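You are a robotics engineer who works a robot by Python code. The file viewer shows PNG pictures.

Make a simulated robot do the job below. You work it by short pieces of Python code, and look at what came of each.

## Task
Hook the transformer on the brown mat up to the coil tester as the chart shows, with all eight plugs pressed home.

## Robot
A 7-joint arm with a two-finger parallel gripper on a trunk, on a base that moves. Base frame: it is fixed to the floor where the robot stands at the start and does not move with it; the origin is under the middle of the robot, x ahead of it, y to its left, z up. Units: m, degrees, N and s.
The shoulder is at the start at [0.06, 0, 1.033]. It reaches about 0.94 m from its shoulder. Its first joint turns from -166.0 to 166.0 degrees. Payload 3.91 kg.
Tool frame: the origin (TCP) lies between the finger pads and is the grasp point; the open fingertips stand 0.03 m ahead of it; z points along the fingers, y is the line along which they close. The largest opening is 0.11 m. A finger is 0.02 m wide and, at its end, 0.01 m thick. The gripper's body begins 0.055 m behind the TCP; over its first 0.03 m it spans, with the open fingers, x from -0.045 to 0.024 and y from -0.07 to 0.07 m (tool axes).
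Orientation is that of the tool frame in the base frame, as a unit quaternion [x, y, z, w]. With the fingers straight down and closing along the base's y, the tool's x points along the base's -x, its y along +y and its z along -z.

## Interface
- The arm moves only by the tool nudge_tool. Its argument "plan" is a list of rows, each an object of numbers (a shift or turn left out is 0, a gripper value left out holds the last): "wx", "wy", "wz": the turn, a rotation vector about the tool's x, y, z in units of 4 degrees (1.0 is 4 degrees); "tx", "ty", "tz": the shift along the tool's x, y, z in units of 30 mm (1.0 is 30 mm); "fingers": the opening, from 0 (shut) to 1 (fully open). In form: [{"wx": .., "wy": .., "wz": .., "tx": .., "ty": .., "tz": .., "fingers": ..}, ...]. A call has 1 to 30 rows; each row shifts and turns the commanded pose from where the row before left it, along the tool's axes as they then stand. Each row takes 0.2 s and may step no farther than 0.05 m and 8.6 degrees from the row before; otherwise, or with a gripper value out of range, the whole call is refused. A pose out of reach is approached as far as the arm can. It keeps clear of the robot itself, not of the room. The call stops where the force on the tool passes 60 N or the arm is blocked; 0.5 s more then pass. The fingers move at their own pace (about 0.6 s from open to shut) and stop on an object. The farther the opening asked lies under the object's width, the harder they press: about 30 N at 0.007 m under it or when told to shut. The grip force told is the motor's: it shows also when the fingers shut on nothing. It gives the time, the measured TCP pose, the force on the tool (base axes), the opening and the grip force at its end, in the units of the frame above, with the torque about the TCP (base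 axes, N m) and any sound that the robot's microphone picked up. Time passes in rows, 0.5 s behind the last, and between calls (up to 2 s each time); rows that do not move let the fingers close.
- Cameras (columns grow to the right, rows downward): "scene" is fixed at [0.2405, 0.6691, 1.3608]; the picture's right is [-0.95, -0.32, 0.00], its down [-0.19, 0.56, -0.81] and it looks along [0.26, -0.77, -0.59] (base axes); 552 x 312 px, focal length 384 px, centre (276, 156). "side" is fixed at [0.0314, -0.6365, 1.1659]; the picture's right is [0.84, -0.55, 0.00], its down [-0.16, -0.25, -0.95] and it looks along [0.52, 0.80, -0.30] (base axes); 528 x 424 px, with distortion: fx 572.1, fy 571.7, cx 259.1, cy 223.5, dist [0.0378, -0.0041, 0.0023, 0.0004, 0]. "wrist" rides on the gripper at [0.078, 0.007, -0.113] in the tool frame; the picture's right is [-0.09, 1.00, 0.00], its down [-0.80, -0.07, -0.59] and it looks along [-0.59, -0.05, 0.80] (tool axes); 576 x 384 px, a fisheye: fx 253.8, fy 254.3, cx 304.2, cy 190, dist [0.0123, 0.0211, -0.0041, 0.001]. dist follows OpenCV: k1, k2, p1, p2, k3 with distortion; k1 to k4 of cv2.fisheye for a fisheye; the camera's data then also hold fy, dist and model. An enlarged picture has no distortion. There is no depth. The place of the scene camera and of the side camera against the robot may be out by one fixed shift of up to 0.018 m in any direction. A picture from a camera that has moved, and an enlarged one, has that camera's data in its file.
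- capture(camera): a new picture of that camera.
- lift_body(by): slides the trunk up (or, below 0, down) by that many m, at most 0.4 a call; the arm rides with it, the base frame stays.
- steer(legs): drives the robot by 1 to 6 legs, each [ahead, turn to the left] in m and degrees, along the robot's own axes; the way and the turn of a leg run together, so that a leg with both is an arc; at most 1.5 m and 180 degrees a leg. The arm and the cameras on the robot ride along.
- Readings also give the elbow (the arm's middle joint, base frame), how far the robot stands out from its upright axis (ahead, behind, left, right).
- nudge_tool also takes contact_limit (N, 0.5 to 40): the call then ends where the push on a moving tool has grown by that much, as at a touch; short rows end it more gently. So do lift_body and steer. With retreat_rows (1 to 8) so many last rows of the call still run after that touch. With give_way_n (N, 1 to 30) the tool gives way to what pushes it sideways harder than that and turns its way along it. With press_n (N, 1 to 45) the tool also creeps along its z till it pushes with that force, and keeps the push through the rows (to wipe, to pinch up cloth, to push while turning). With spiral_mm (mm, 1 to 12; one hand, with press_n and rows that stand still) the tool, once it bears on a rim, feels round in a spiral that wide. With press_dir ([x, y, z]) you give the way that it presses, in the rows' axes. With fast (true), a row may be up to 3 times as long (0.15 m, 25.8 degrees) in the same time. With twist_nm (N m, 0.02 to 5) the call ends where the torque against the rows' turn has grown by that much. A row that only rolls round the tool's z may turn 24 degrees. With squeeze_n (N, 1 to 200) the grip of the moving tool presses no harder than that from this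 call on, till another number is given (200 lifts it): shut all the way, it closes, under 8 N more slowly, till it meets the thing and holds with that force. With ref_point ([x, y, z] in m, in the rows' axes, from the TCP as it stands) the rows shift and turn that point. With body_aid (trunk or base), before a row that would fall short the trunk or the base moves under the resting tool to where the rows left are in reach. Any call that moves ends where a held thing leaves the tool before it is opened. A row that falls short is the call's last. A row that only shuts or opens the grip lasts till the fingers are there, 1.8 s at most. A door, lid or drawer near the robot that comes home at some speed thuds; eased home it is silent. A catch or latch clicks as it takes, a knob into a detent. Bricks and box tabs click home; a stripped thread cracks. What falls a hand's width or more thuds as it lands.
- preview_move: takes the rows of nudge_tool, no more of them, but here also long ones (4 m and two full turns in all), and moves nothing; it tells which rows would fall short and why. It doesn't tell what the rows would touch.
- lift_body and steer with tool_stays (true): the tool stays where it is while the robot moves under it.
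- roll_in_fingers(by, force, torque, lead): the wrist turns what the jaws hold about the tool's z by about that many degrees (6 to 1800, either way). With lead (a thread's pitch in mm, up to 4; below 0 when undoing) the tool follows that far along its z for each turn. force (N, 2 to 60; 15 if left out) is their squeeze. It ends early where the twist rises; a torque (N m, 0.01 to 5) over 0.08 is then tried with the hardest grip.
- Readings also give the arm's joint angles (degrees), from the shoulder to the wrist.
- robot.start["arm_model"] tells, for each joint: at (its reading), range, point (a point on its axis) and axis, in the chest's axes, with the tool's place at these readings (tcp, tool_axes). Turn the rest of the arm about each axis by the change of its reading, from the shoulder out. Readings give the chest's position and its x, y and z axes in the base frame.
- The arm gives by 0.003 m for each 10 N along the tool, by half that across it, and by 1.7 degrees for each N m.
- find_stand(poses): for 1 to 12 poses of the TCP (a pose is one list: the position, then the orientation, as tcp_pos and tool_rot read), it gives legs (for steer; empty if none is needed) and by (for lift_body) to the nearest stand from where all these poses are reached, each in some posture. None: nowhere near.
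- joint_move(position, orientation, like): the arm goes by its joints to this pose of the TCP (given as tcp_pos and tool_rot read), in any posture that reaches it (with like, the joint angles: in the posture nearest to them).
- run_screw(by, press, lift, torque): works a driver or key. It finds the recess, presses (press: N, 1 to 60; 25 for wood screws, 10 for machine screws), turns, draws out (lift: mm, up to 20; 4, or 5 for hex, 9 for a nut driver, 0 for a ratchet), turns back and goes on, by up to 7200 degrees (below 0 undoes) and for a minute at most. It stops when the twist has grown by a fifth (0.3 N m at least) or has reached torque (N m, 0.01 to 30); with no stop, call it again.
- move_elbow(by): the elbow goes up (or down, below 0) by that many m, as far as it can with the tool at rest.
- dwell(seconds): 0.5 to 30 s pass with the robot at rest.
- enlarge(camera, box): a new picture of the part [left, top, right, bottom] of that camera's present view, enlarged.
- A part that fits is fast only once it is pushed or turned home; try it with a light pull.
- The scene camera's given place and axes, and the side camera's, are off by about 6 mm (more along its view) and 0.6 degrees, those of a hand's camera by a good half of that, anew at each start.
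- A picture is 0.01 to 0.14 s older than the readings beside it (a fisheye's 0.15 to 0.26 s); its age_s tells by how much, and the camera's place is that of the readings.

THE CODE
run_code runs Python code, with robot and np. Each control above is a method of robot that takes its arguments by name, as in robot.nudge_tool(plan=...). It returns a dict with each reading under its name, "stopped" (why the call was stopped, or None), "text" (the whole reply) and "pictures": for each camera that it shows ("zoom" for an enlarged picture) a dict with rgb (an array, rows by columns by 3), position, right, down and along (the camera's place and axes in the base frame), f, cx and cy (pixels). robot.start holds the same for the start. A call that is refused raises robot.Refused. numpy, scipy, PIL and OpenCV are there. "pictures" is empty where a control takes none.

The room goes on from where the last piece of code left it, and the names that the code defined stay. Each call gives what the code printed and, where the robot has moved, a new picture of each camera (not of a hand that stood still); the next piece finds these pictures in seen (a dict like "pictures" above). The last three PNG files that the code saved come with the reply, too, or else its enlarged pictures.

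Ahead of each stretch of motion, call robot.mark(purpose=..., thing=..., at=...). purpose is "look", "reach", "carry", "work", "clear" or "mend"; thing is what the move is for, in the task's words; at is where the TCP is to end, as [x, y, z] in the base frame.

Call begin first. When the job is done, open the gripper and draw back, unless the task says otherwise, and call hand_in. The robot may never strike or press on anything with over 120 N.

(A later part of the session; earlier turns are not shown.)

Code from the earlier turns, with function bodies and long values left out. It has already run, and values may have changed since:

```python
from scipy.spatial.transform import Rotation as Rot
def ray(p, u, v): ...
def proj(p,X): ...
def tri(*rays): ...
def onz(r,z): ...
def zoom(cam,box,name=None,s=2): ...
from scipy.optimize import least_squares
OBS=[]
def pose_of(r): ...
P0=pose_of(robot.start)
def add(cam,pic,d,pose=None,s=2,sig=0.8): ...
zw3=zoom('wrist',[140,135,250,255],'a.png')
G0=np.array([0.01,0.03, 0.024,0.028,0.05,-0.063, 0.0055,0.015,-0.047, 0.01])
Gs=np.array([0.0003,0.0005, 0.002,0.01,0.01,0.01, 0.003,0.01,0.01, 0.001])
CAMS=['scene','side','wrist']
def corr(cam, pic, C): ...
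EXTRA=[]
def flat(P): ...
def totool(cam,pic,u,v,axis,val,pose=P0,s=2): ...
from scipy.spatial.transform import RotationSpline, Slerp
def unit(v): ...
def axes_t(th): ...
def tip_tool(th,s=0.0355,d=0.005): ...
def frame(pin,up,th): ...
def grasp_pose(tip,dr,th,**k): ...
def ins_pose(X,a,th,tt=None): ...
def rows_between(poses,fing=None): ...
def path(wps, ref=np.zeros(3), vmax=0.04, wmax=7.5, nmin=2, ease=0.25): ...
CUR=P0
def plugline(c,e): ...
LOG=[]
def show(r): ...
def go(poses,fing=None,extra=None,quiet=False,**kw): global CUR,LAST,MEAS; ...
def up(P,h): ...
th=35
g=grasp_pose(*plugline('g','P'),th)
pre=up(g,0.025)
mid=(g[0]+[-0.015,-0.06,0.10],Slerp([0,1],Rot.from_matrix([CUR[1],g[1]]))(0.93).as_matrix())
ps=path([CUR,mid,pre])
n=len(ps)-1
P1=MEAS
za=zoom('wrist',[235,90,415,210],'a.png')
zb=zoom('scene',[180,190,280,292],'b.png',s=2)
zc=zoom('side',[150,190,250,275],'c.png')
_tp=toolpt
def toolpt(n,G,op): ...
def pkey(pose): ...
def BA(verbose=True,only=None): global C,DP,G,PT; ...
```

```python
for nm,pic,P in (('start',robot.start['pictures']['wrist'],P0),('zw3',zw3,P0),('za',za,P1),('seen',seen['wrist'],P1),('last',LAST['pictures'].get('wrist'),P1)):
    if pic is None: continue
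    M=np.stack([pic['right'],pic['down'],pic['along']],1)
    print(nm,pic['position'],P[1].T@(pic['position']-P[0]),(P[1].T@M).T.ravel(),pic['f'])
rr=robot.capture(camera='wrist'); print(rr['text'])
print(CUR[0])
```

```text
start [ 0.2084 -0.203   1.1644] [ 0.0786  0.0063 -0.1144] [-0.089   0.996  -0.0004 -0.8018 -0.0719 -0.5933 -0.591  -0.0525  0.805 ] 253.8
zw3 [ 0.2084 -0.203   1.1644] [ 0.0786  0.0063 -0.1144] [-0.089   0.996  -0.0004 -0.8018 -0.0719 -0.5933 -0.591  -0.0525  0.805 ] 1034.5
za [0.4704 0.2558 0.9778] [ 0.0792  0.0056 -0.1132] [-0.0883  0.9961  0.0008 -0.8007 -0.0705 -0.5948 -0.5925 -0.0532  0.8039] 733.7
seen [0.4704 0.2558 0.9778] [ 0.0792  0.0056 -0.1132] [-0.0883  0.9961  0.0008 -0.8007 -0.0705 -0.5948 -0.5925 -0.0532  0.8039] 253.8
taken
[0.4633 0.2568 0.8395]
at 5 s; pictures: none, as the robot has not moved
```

```python
MOUNT_P=np.array([0.0785,0.0065,-0.1135]); 
_M=np.array([[-0.0887,0.996,0.0002],[-0.8013,-0.0712,-0.594],[-0.5917,-0.0529,0.8044]]).T
U_,_,V_=np.linalg.svd(_M); MOUNT_R=U_@V_
def rigid(pic,pose):
    q=dict(pic); q['position']=pose[0]+pose[1]@MOUNT_P; q['right'],q['down'],q['along']=(pose[1]@MOUNT_R).T; return q
def cam_pose(pic):
    M=np.stack([pic['right'],pic['down'],pic['along']],1); U,_,Vt=np.linalg.svd(M); R=U@Vt@MOUNT_R.T
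    return np.array(pic['position'])-R@MOUNT_P,R
OBS[:]=[(o[0],rigid(o[1],o[6]))+o[2:] if o[0]=='wrist' else o for o in OBS]
def add(cam,pic,d,pose=None,s=2,sig=0.8):
    q={k:x for k,x in pic.items() if k!='rgb'}
    if cam=='wrist': q=rigid(q,pose)
    for n,(u,v) in d.items(): OBS.append((cam,q,n,u/s,v/s,sig,pose))
BA()
print((cam_pose(zw3)[0]-P0[0])*1000,(cam_pose(za)[0]-P1[0])*1000)
```

```text
cost 50.0 329
[[ 0.0047 -0.0057 -0.0031  0.0017  0.0056  0.0018]
 [-0.004  -0.0038 -0.0113 -0.0031 -0.0018  0.0034]
 [ 0.0026  0.0016 -0.002  -0.0029 -0.0035  0.0001]]
[-0.0051 -0.0027  0.0057] [ 0.0097  0.03    0.0232  0.0251  0.0458 -0.0629  0.0055  0.0162 -0.0477
  0.0102]
pose [ 0.287  -0.2093  1.05  ] [-0.05  0.32 -0.63] [0.06 0.03 0.05]
pose [0.4648 0.256  0.8397] [ 0.07 -0.31  0.61] [-0.11  0.07  0.02]
1 [0.627  0.005  0.8166] [0.0006 0.0006 0.0008]
2 [ 0.6252 -0.0288  0.8166] [0.0007 0.0006 0.0008]
3 [ 0.6232 -0.0629  0.8167] [0.0007 0.0006 0.0008]
4 [ 0.6213 -0.0969  0.8166] [0.0007 0.0006 0.0008]
5 [ 0.6195 -0.1307  0.8166] [0.0007 0.0006 0.0008]
6 [ 0.6172 -0.1646  0.8166] [0.0008 0.0006 0.0008]
A [0.6287 0.1814 0.8366] [0.0006 0.0006 0.0008]
B [0.6291 0.1473 0.8366] [0.0006 0.0006 0.0008]
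Bmm [ 0.5789 -0.1869  0.8155] [0.0009 0.0008 0.0009]
Bpm [ 0.6386 -0.1899  0.8161] [0.001  0.0008 0.001 ]
Bpp [0.6513 0.0274 0.8162] [0.0009 0.0008 0.001 ]
C [0.6295 0.1134 0.8366] [0.0006 0.0006 0.0008]
D [0.6299 0.0794 0.8366] [0.0006 0.0006 0.0008]
Tmm [0.5936 0.0509 0.8343] [0.0008 0.0008 0.0009]
Tpm [0.7108 0.0531 0.8354] [0.0009 0.0008 0.001 ]
bMb [ 0.5408 -0.2823  0.7869] [0.001  0.0007 0.001 ]
bMr [ 0.5404 -0.2436  0.787 ] [0.0009 0.0007 0.0008]
bMt [ 0.5409 -0.2954  0.7868] [0.0009 0.0007 0.0008]
bPr [0.538  0.2093 0.787 ] [0.0006 0.0007 0.0008]
bPt [0.5381 0.2614 0.7868] [0.0006 0.0006 0.0008]
gMb [ 0.4585 -0.2374  0.7864] [0.0008 0.0006 0.001 ]
gMr [ 0.4587 -0.1993  0.7868] [0.0007 0.0006 0.0008]
gMt [ 0.4582 -0.2509  0.7866] [0.0008 0.0006 0.0008]
gPr [0.4655 0.2547 0.7869] [0.0005 0.0006 0.0008]
gPt [0.4665 0.3058 0.7865] [0.0005 0.0006 0.0008]
rMb [ 0.5035 -0.2273  0.7862] [0.0009 0.0006 0.001 ]
rMr [ 0.5029 -0.1892  0.7868] [0.0008 0.0006 0.0008]
rMt [ 0.503  -0.2408  0.7868] [0.0008 0.0006 0.0008]
rPr [0.505  0.2647 0.7871] [0.0005 0.0006 0.0008]
rPt [0.5057 0.3158 0.7867] [0.0006 0.0007 0.0008]
yMb [ 0.4259 -0.2418  0.787 ] [0.0008 0.0006 0.001 ]
yMr [ 0.4255 -0.2035  0.7868] [0.0007 0.0006 0.0008]
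yMt [ 0.4263 -0.2552  0.7866] [0.0007 0.0006 0.0008]
yPr [0.4207 0.2499 0.7868] [0.0006 0.0007 0.0008]
yPt [0.421  0.3017 0.7865] [0.0006 0.0006 0.0008]
[-0.1998 -0.1441  0.8278] [-0.9373  0.615   0.1024]
at 5 s; pictures: none, as the robot has not moved
```

```python
def true_pose(P):
    d=DP.get(pkey(P),np.zeros(6)); return (P[0]+d[:3],Rot.from_rotvec(d[3:]).as_matrix()@P[1])
T1=true_pose(P1); zq=corr('wrist',rigid(za,T1),C)
zz=0.7868
print('dia',np.linalg.norm(onz(ray(zq,385/2,600/2),zz)-onz(ray(zq,485/2,592/2),zz)))
tip=onz(ray(zq,419/2,397/2),zz); face=onz(ray(zq,427/2,497/2),zz); rear=onz(ray(zq,443/2,703/2),zz); rel=onz(ray(zq,449/2,784/2),zz)
print(tip,face,rear,rel)
g=grasp_pose(PT['gPt']*[1,1,0]+[0,0,zz],rel*0+tip-rel,35)
BIAS=CUR[0]-T1[0]   # commanded minus true
print('bias',BIAS,'g',g[0])
gc=(g[0]+BIAS,g[1])
ps=path([CUR,(gc[0]+[0,0,0.014],gc[1]),gc],vmax=0.006)
r=go(ps,contact_limit=4)
za=zoom('wrist',[255,95,355,195],'a.png')
zb=zoom('scene',[180,240,272,292],'b.png')
zc=zoom('side',[150,205,238,275],'c.png')
```

```text
dia 0.013185647640346264
[0.4667 0.3057 0.7868] [0.4665 0.2927 0.7868] [0.466  0.2657 0.7868] [0.4658 0.255  0.7868]
bias [-0.0015  0.0011 -0.0008] g [0.4657 0.2613 0.8121]
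t: 6.3
tcp_pos: [0.4648, 0.263, 0.8126]
tool_rot: [0.681, 0.667, 0.214, -0.211]
wrist_force: [-0.6, 0.3, 0.9]
ft_torque: [0.04, 0.03, -0.03]
opening: 0.0239
finger_force: 0.0
joint angles: [-14.9, 40.7, 5.8, 120.3, 79.5, 29.3, 35.7]
elbow: [0.3268, 0.0717, 1.2979]
joints allow a turn about the tool's z of: [130.0, -340.0]
trunk travel left (down, up): [-0.478, 0.132]
robot x, y, heading: [0.0001, 0.0008, 0.1]
stands out: [0.52, 0.25, 0.288, 0.258]
chest position: [-0.0009, 0.0001, 1.0335]
chest axes: [[1.0, 0.0, -0.0001], [0.0, 1.0, -0.0002], [0.0001, 0.0002, 1.0]]
rows 7 stopped None err mm [0.64 0.55 1.26] deg [-0.    0.11 -0.1 ]
at 6 s; pictures: scene, wrist, side, a.png, b.png, c.png
```

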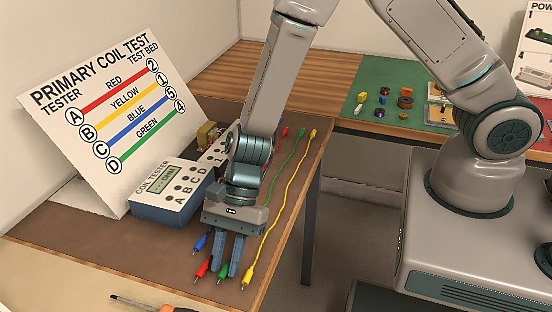

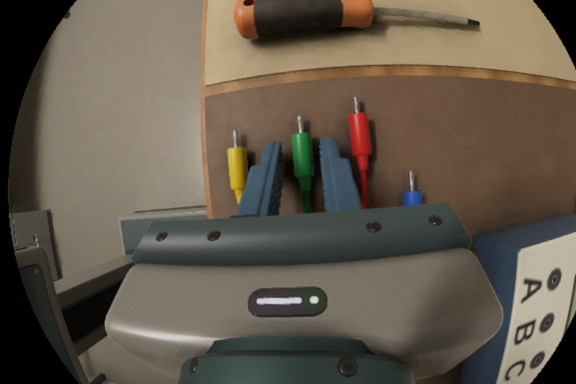

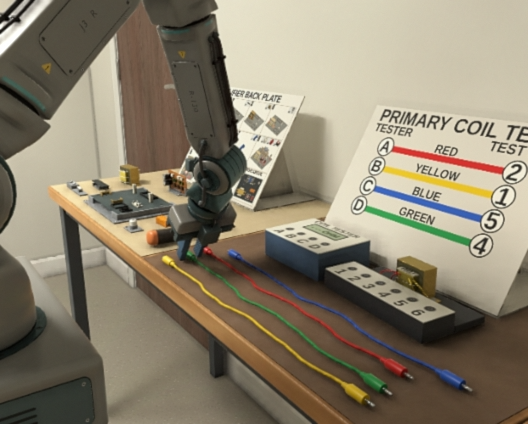

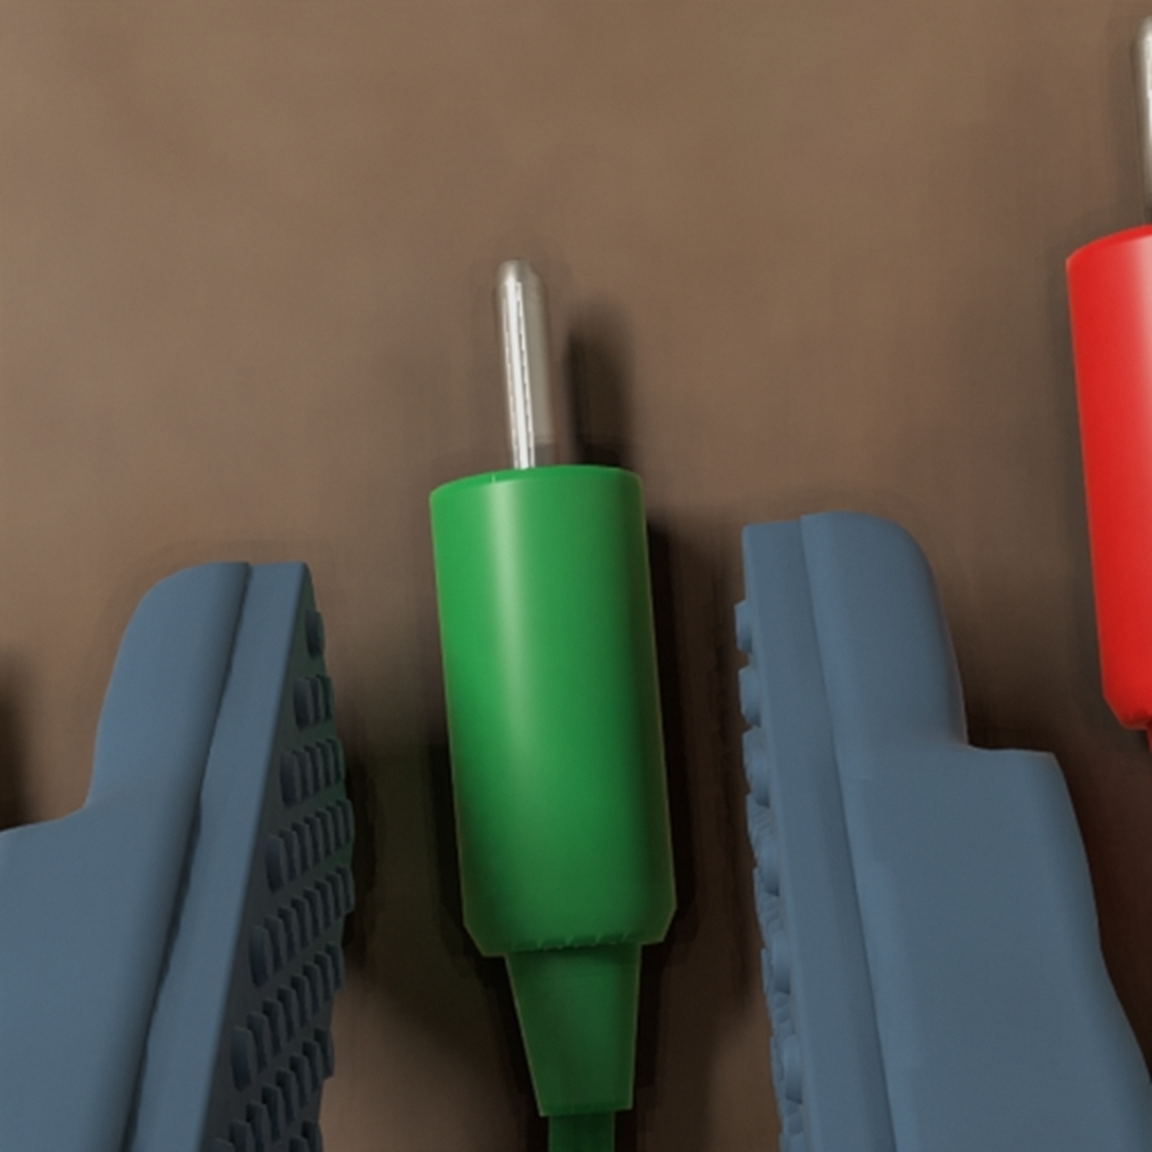

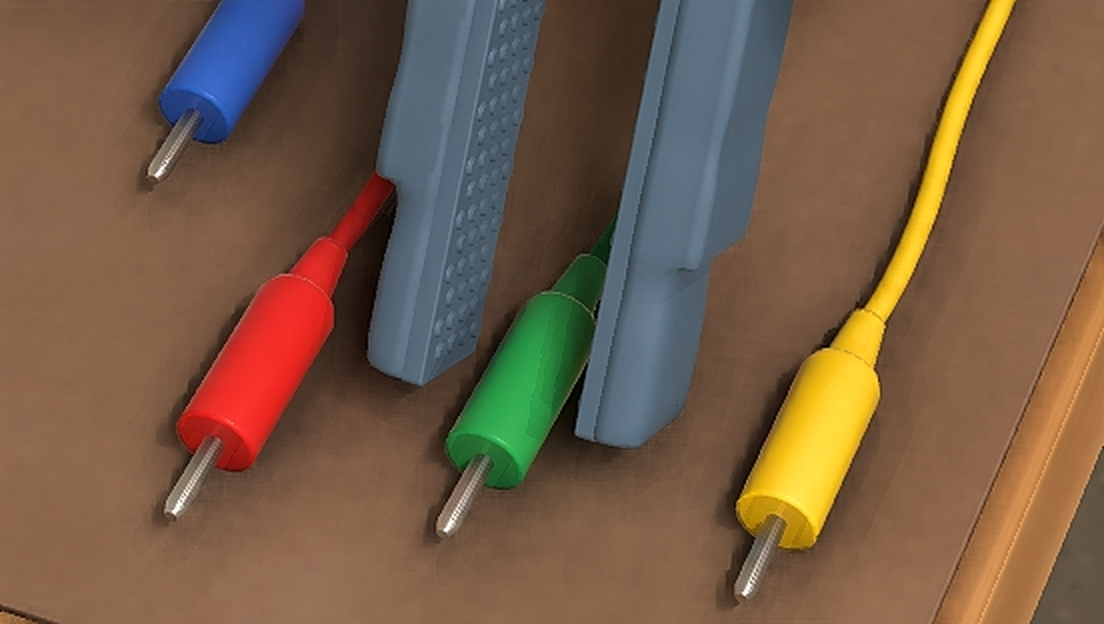

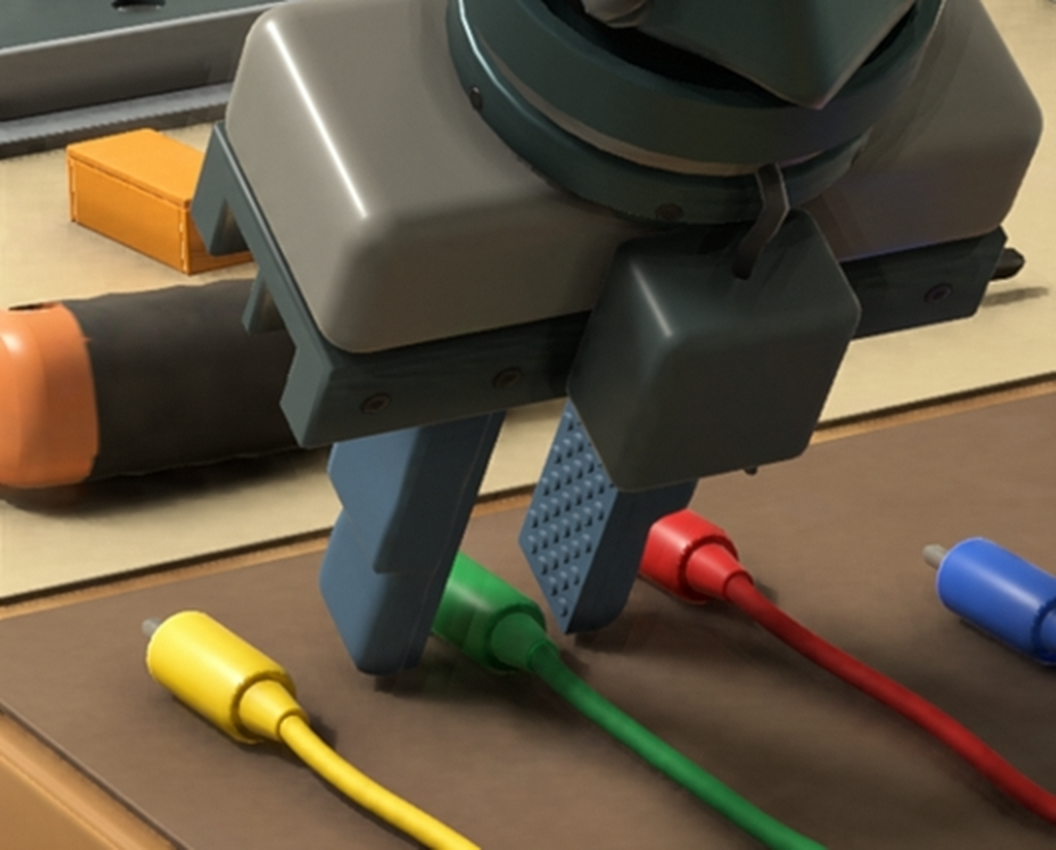

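```python
P2=MEAS
add('wrist',za,dict(gPt=(518,261),gPr=(586,1110)),pose=P2,sig=1.5)
add('wrist',za,{'@tip+-':(305,563),'@tip++':(743,526)},pose=P2,sig=1.5)
add('scene',zb,{'@tip++':(423,385),'@tip+-':(575,435),'@tip-+':(475,350)},pose=P2,sig=1.2)
add('side',zc,{'@k-2':(375,404),'@k-1':(508,379),'@k+2':(937,292)},pose=P2,sig=0.8)
add('side',zc,{'@tip-+':(566,634),'@tip++':(519,540),'@tip--':(418,665)},pose=P2,sig=1.2)
BA(only=['gPt','gPr','D'])
T2=true_pose(P2)
tt=T2[1].T@(PT['gPt']-T2[0]); pin,upv=axes_t(35); c1=np.array([-0.01,0,0.03])
print('tip in tool',tt,'s',(tt-c1)@pin,'d',(tt-c1)@upv, 'cmd-true',CUR[0]-T2[0])
```

```text
cost 74.0 361
pose [ 0.287  -0.2093  1.05  ] [ 0.04  0.46 -0.56] [0.09 0.05 0.05]
pose [0.4648 0.256  0.8397] [-0.1  -0.27  0.75] [-0.1   0.1   0.03]
pose [0.4648 0.263  0.8126] [ 0.07 -0.16 -0.12] [-0.01 -0.08 -0.02]
D [0.6293 0.0795 0.8366] [0.0005 0.0005 0.0006]
gPr [0.4655 0.2549 0.7871] [0.0004 0.0005 0.0007]
gPt [0.4662 0.3058 0.7868] [0.0004 0.0005 0.0007]
  big wrist @tip+- [ 4.375  -0.8432]
  big wrist @tip++ [-3.5804  0.0326]
tip in tool [0.0205 0.0005 0.0457] s 0.033978782223677506 d 0.004653609918798064 cmd-true [-0.0007 -0.0004 -0.0011]
at 6 s; pictures: none, as the robot has not moved
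```

```python
G0=np.append(G0,0.0006); Gs=np.append(Gs,0.001); G=np.append(G,0.0006)
def toolpt(n,G,op):
    sg=lambda c: 1 if c=='+' else -1
    if n.startswith('@tip'): return np.array([sg(n[4])*G[0],sg(n[5])*(op/2+G[10]),G[1]])
    if n.startswith('@k'):
        q=_tp('@h'+n[2:],G,op); q[0]*=-1; return q
    return _tp(n,G,op)
BA(only=['gPt','gPr','D'])
T2=true_pose(P2); tt=T2[1].T@(PT['gPt']-T2[0]); print('s',(tt-c1)@pin,'d',(tt-c1)@upv,tt, 'cmd-true',CUR[0]-T2[0])
gc=(CUR[0]+[0.0004,-0.0012,-0.0005],CUR[1])
r=go([CUR,gc],fing=[0.19],extra=[dict(fingers=0.0),dict(fingers=0.0)])
za=zoom('wrist',[255,95,355,195],'a.png')
zb=zoom('scene',[180,240,272,292],'b.png')
zc=zoom('side',[150,205,238,275],'c.png')
```

```text
cost 43.8 362
pose [ 0.287  -0.2093  1.05  ] [-0.07 -0.07 -0.09] [0.01 0.05 0.04]
pose [0.4648 0.256  0.8397] [-0.02  0.04  0.47] [-0.16  0.09  0.03]
pose [0.4648 0.263  0.8126] [ 0.1   0.04 -0.38] [-0.01 -0.1  -0.03]
D [0.6304 0.0793 0.8365] [0.0005 0.0005 0.0006]
gPr [0.4655 0.2551 0.7868] [0.0004 0.0005 0.0007]
gPt [0.4663 0.3063 0.7864] [0.0004 0.0005 0.0007]
s 0.03431889543926685 d 0.0045317841901516345 [0.0207 0.0005 0.046 ] cmd-true [-0.0007 -0.0006 -0.0009]
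t: 7.2
tcp_pos: [0.4642, 0.2599, 0.8093]
tool_rot: [0.681, 0.667, 0.214, -0.211]
wrist_force: [-0.2, -0.7, 0.4]
mean force: [-0.23, -0.06, 0.56]
ft_torque: [0.0, -0.01, -0.01]
opening: 0.0112
finger_force: 29.8
joint angles: [-14.7, 40.8, 5.8, 120.3, 79.4, 29.4, 35.5]
elbow: [0.3265, 0.0737, 1.2957]
joints allow a turn about the tool's z of: [140.0, -340.0]
trunk travel left (down, up): [-0.478, 0.132]
robot x, y, heading: [0.0001, 0.0008, 0.1]
stands out: [0.52, 0.25, 0.286, 0.258]
chest position: [-0.0009, 0.0001, 1.0335]
chest axes: [[1.0, 0.0, 0.0], [0.0, 1.0, -0.0001], [0.0, 0.0001, 1.0]]
rows 3 stopped None err mm [-0.36 -1.35 -1.54] deg [-0.    0.11 -0.1 ]
at 7 s; pictures: scene, wrist, side, a.png, b.png, c.png
```

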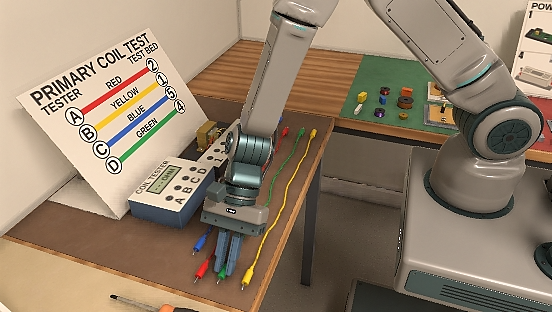

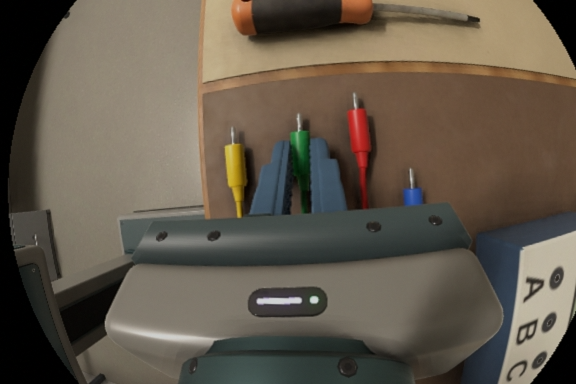

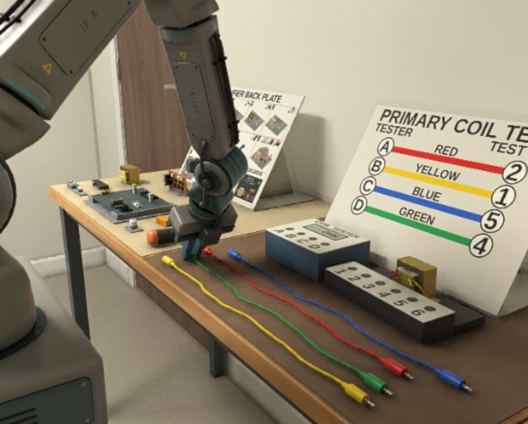

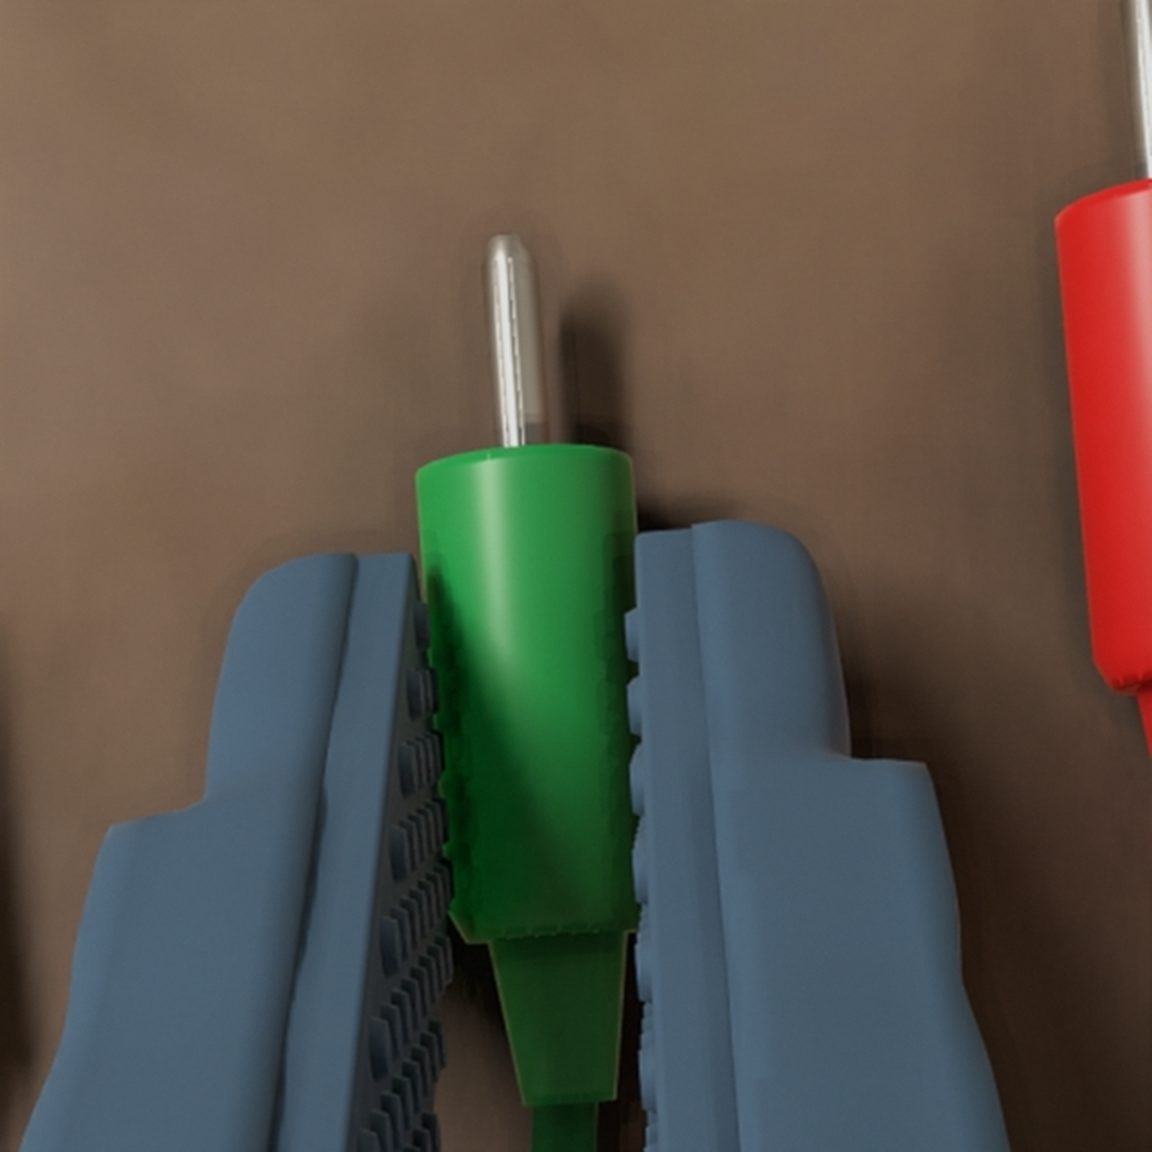

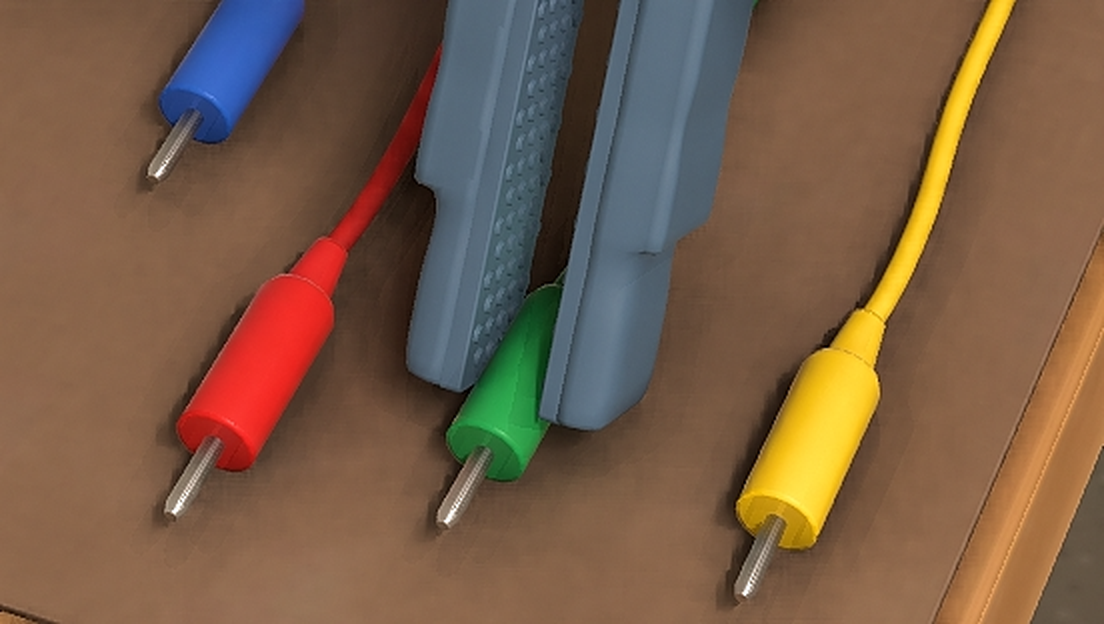

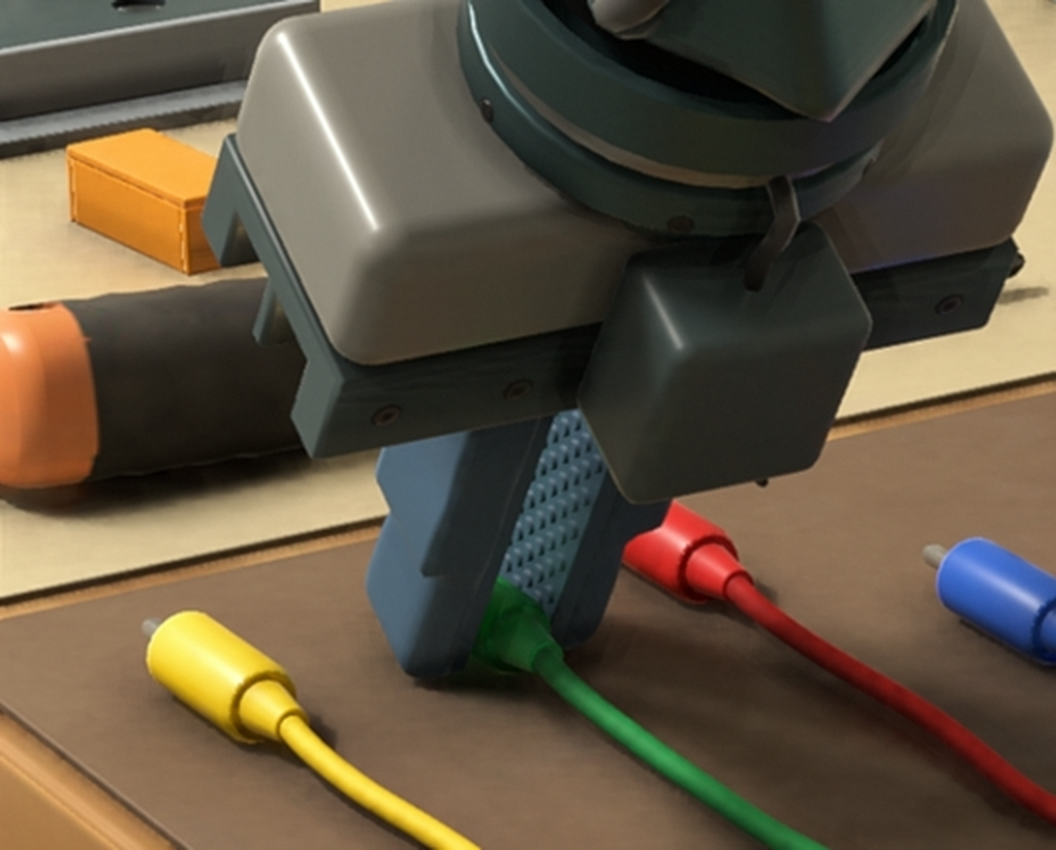

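```python
P3=MEAS
add('wrist',za,{'#g1t':(507,235)},pose=P3,sig=1.2)
add('scene',zb,{'#g1t':(443,526),'@tip++':(462,391),'@tip+-':(539,416)},pose=P3,sig=1.2)
add('side',zc,{'@k-2':(386,415),'@k-1':(517,390),'@k+2':(949,304)},pose=P3,sig=0.8)
BA(only=['#g1t'])
tt=PT['#g1t'].copy(); print('s',(tt-c1)@pin,'d',(tt-c1)@upv)
def slerp(R0,R1,f): return Slerp([0,1],Rot.from_matrix([R0,R1]))(f).as_matrix()
def at_tip(X,R,tt): return (np.array(X,float)-R@tt,R)
def carry_path(S,a,th,tt,hover=0.010,top=0.885):
    hv=ins_pose(S+[0,0,hover],a,th,tt); X0=CUR[0]+CUR[1]@tt; X1=S+[0,0,hover]
    w1=at_tip(X0+0.03*(X1-X0)*[1,1,0]+[0,0,0.035],slerp(CUR[1],hv[1],0.05),tt)
    Xm=X0+0.5*(X1-X0); Xm[2]=top
    w2=at_tip(Xm,slerp(CUR[1],hv[1],0.55),tt)
    w3=at_tip(X1-0.05*(X1-X0)*[1,1,0]+[0,0,0.02],slerp(CUR[1],hv[1],0.98),tt)
    return path([CUR,w1,w2,w3,hv],ref=tt,vmax=0.03,wmax=7),hv
ps,hv=carry_path(PT['D'],[0,1,0],35,tt)
print(len(ps),robot.preview_move(plan=rows_between(ps))['text'])
robot.mark(purpose='carry',thing='green lead plug to tester socket D',at=[float(x) for x in hv[0]])
r=go(ps)
def zoom_at(cam,X,half,name=None,s=2):
    pic=seenpic(cam); u,v=proj(corr(cam,pic,C),X)[0]; H,W=pic['rgb'].shape[:2]
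    hw,hh=half
    u=min(max(u,hw),W-hw); v=min(max(v,hh),H-hh)
    return zoom(cam,[int(round(u-hw)),int(round(v-hh)),int(round(u-hw))+2*hw,int(round(v-hh))+2*hh],name,s)
def seenpic(cam):
    if cam=='wrist': return rigid(robot.start['pictures']['wrist'],MEAS)
    return robot.start['pictures'][cam]
def look3(X,Xw=None):
    return zoom_at('wrist',X if Xw is None else Xw,(50,50),'a.png'),zoom_at('scene',X,(46,26),'b.png'),zoom_at('side',X,(44,35),'c.png')
za,zb,zc=look3(PT['D']+[0,0,0.02])
```

```text
cost 51.2 382
pose [ 0.287  -0.2093  1.05  ] [-0.13 -0.11 -0.18] [-0.01  0.05  0.04]
pose [0.4642 0.2599 0.8093] [0.92 0.82 1.07] [-0.02 -0.03 -0.01]
pose [0.4648 0.256  0.8397] [-0.33 -0.27  0.06] [-0.15  0.11  0.04]
pose [0.4648 0.263  0.8126] [-0.23 -0.27 -0.8 ] [-0.   -0.08 -0.02]
#g1t [0.0227 0.     0.0452] [0.0003 0.0002 0.0007]
s 0.03548629402925781 d 0.006289251256675491
20 every row is in reach
t: 11.4
tcp_pos: [0.6294, 0.1026, 0.8904]
tool_rot: [0.629, 0.626, -0.326, 0.325]
wrist_force: [0.2, 1.2, 0.3]
ft_torque: [0.03, -0.01, 0.0]
opening: 0.0117
finger_force: 30.7
joint angles: [-50.1, 66.8, -46.7, 73.4, -9.5, 71.3, 113.5]
elbow: [0.3144, 0.2581, 1.1579]
joints allow a turn about the tool's z of: [100.0, -310.0]
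trunk travel left (down, up): [-0.478, 0.132]
robot x, y, heading: [0.0001, 0.0008, 0.1]
stands out: [0.686, 0.25, 0.348, 0.258]
chest position: [-0.0009, 0.0002, 1.0335]
chest axes: [[1.0, 0.0, -0.0001], [0.0, 1.0, -0.0003], [0.0001, 0.0003, 1.0]]
rows 19 stopped None err mm [-0.69 -0.45 -0.04] deg [ 0.17 -0.04 -0.25]
at 12 s; pictures: scene, wrist, side, a.png, b.png, c.png
```

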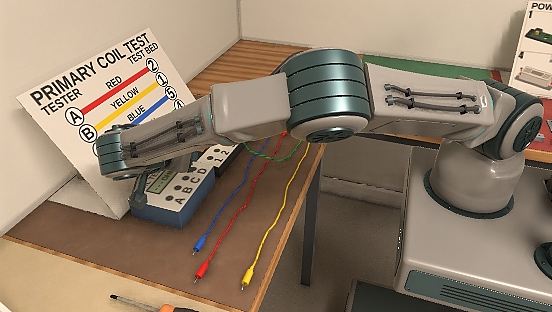

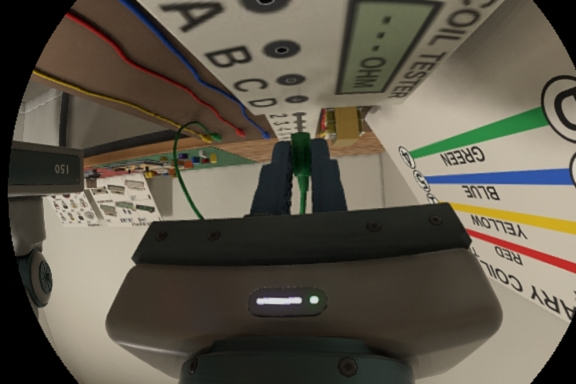

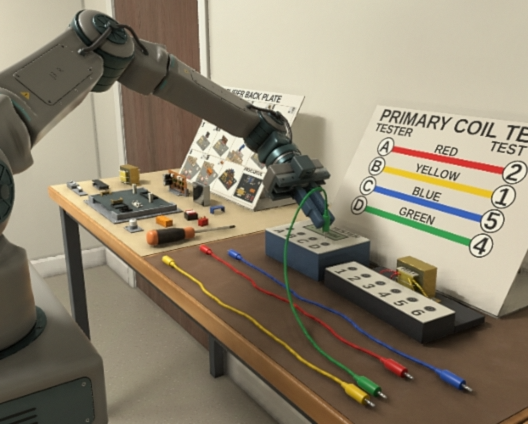

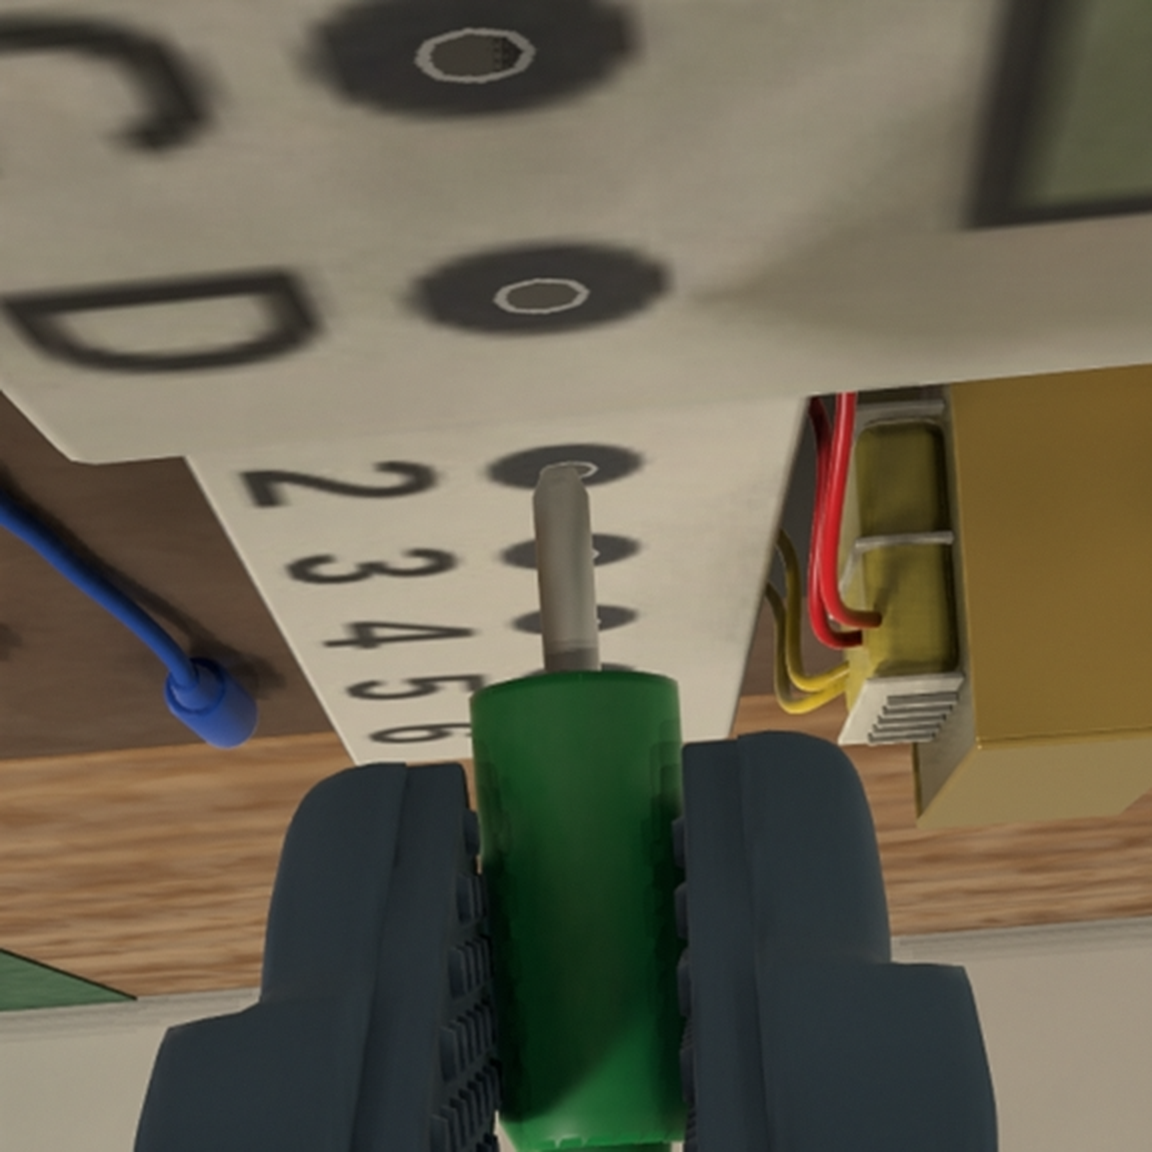

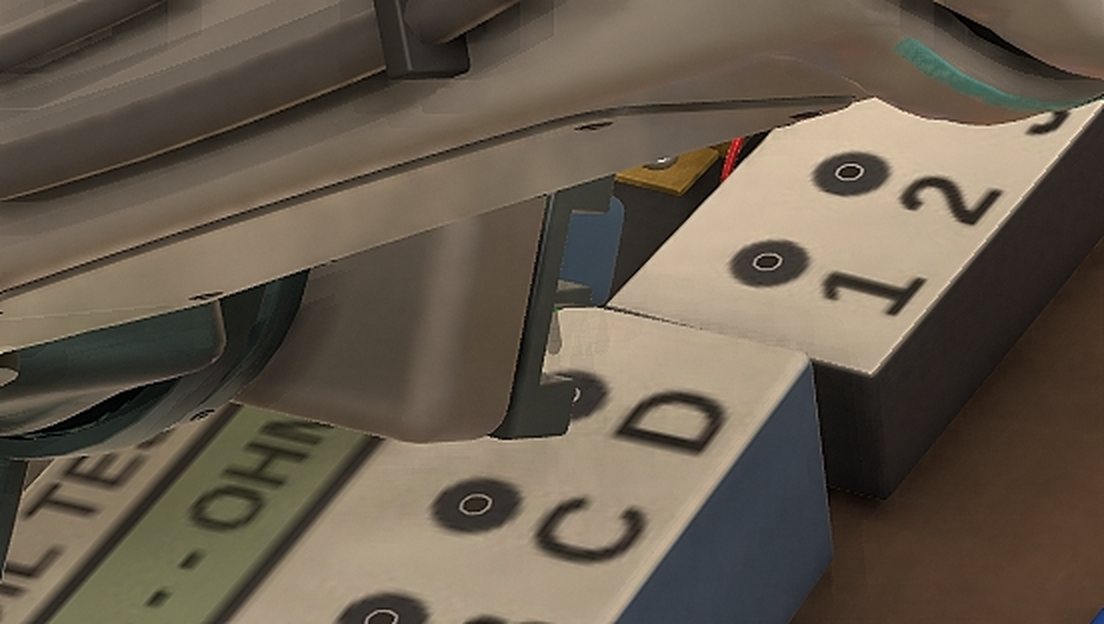

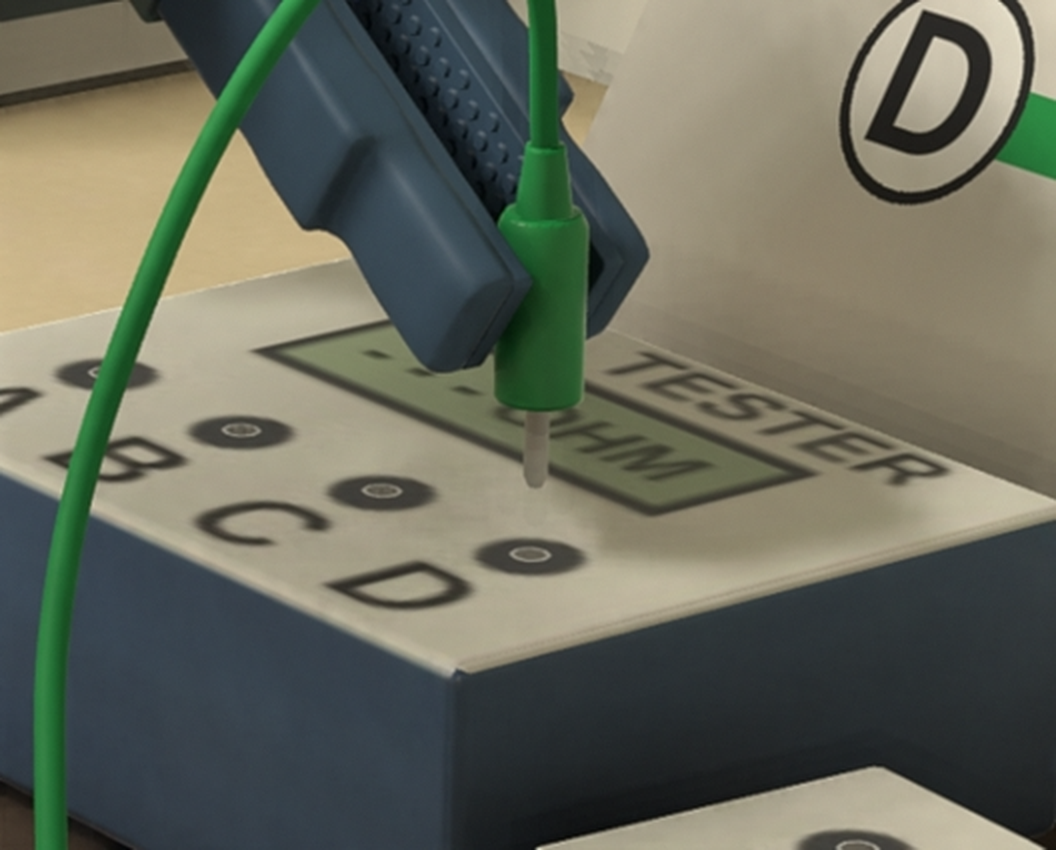

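```python
P4=MEAS
add('wrist',za,{'#g1t':(560,469),'D':(541,296),'C':(475,55)},pose=P4,sig=1.0)
add('side',zc,{'#g1t':(535,487),'@tip-+':(649,256)},pose=P4,sig=0.8)
add('side',zc,{'D':(530,554),'C':(382,490),'B':(241,430)},sig=0.5)
add('scene',zb,{'#g1t':(554,352)},pose=P4,sig=1.0)
BA(only=['#g1t','A','B','C','D'])
T4=true_pose(P4)
def wcam(pic,T): return corr('wrist',rigid(pic,T),C)
def rel_tip(views,S):
    # views: (corrected pic, tip uv, socket uv); the socket's residual is removed in each view
    rs=[]
    for q,t,s in views:
        off=np.zeros(2) if s is None else proj(q,S)[0]-np.array(s)/2
        rs.append(ray(q,*(np.array(t)/2+off)))
    X,e=tri(*rs); return X,e
qs=corr('side',zc,C); qw=wcam(za,T4); qc=corr('scene',zb,C)
X,e=rel_tip([(qw,(560,469),(541,296)),(qs,(535,487),(530,554))],PT['D']); print('2 views',(X-PT['D'])*1000,e)
X3,e=rel_tip([(qw,(560,469),(541,296)),(qs,(535,487),(530,554)),(qc,(554,352),None)],PT['D']); print('3 views',(X3-PT['D'])*1000,e)
print('BA',(T4[0]+T4[1]@PT['#g1t']-PT['D'])*1000)
def lean(views):
    # views: (pic, uv low, uv high) -> axis from two planes
    ns=[np.cross(ray(q,a[0]/2,a[1]/2)[1],ray(q,b[0]/2,b[1]/2)[1]) for q,a,b in views]
    ax=unit(np.cross(ns[0],ns[1])); ax*=np.sign(ax[2]); return ax
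ax=lean([(qw,(560,469),(603,1120)),(qs,(535,487),(544,147))]); print('axis',ax,np.degrees(ax[:2]))
print('cmd-true',(CUR[0]-T4[0])*1000)
```

```text
cost 119.1 406
pose [ 0.287  -0.2093  1.05  ] [-0.29 -0.05 -0.43] [0.02 0.05 0.02]
pose [0.4642 0.2599 0.8093] [0.73 0.8  1.17] [-0.02 -0.03 -0.02]
pose [0.4648 0.256  0.8397] [-0.52 -0.37  0.11] [-0.17  0.11  0.02]
pose [0.4648 0.263  0.8126] [-0.42 -0.37 -0.68] [-0.01 -0.08 -0.03]
pose [0.6294 0.1026 0.8904] [0.66 0.12 0.07] [0.   0.03 0.04]
A [0.6285 0.1811 0.8361] [0.0004 0.0004 0.0004]
B [0.6289 0.1469 0.8362] [0.0004 0.0004 0.0004]
C [0.6294 0.1129 0.8362] [0.0004 0.0004 0.0004]
D [0.6297 0.0789 0.8362] [0.0004 0.0004 0.0004]
#g1t [0.0223 0.0002 0.0449] [0.0003 0.0001 0.0005]
  big wrist #g1t [1.4536 3.4756]
  big wrist #g1t [-0.459  -3.7541]
  big side @tip-+ [-26.9202   3.0455]
2 views [ 0.299  -0.3858 10.4123] [np.float64(0.00010173997130030242), np.float64(0.00010173997130029048)]
3 views [ 0.4843  0.0759 10.3197] [np.float64(0.00030583502821351016), np.float64(0.00016857027171962753), np.float64(0.000229069752559908)]
BA [ 0.403  -0.0358 10.1821]
axis [-0.0069  0.      1.    ] [-0.3953  0.0013]
cmd-true [ 0.0359  0.3327 -0.0281]
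at 12 s; pictures: none, as the robot has not moved
```

```python
OBS[:]=[o for o in OBS if not (o[2]=='@tip-+' and o[6] is P4) and not (o[2]=='#g1t' and o[6] is P3)]
BA(only=['#g1t','D'])
def shift(P,d): return (P[0]+np.array(d,float),P[1])
def line(P,*ds,step=0.004):
    out=[P]
    for d in ds:
        a=out[-1][0]; b=P[0]+np.array(d,float); n=max(1,int(np.ceil(np.linalg.norm(b-a)/step)))
        out+=[(a+(b-a)*k/n,P[1]) for k in range(1,n+1)]
    return out
H=CUR
robot.mark(purpose='work',thing='green lead plug into tester socket D',at=[float(x) for x in H[0]+[0,0,-0.0233]])
r=go(line(H,[-0.0004,0.0001,-0.006],[-0.0004,0.0001,-0.0240],step=0.003),contact_limit=8)
za,zb,zc=look3(PT['D']+[0,0,0.02])
```

```text
cost 53.4 400
pose [ 0.287  -0.2093  1.05  ] [-0.27 -0.01 -0.28] [0.01 0.05 0.03]
pose [0.4642 0.2599 0.8093] [0.72 0.73 1.26] [-0.03 -0.02 -0.  ]
pose [0.4648 0.256  0.8397] [-0.47 -0.29  0.21] [-0.15  0.11  0.03]
pose [0.4648 0.263  0.8126] [-0.37 -0.3  -0.61] [ 0.   -0.08 -0.02]
pose [0.6294 0.1026 0.8904] [ 0.53 -0.   -0.22] [ 0.   -0.01  0.02]
D [0.6297 0.079  0.8362] [0.0004 0.0004 0.0004]
#g1t [0.0219 0.0002 0.0445] [0.0003 0.0001 0.0007]
t: 14.4
tcp_pos: [0.6291, 0.1025, 0.8705]
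tool_rot: [0.627, 0.625, -0.328, 0.328]
wrist_force: [0.5, -1.5, 0.0]
ft_torque: [0.0, 0.0, 0.01]
opening: 0.0117
finger_force: 29.8
joint angles: [-49.9, 68.8, -46.2, 73.0, -9.0, 70.4, 114.7]
elbow: [0.3151, 0.2624, 1.1487]
joints allow a turn about the tool's z of: [90.0, -310.0]
trunk travel left (down, up): [-0.478, 0.132]
robot x, y, heading: [0.0001, 0.0008, 0.1]
stands out: [0.685, 0.25, 0.35, 0.258]
chest position: [-0.0009, 0.0001, 1.0335]
chest axes: [[1.0, -0.0001, -0.0001], [0.0001, 1.0, -0.0002], [0.0001, 0.0002, 1.0]]
stopped in row 10: the force on the tool changed by as much as was asked; the commanded pose now lies on the row's line, as far along as the tool got
rows 10 stopped stopped in row 10: the force on the tool changed by as much as was asked; the commanded pose now lies on the row's line, as far along as the tool got err mm [-0.59 -0.65  4.06] deg [-0.31 -0.07 -0.14]
at 14 s; pictures: scene, wrist, side, a.png, b.png, c.png
```

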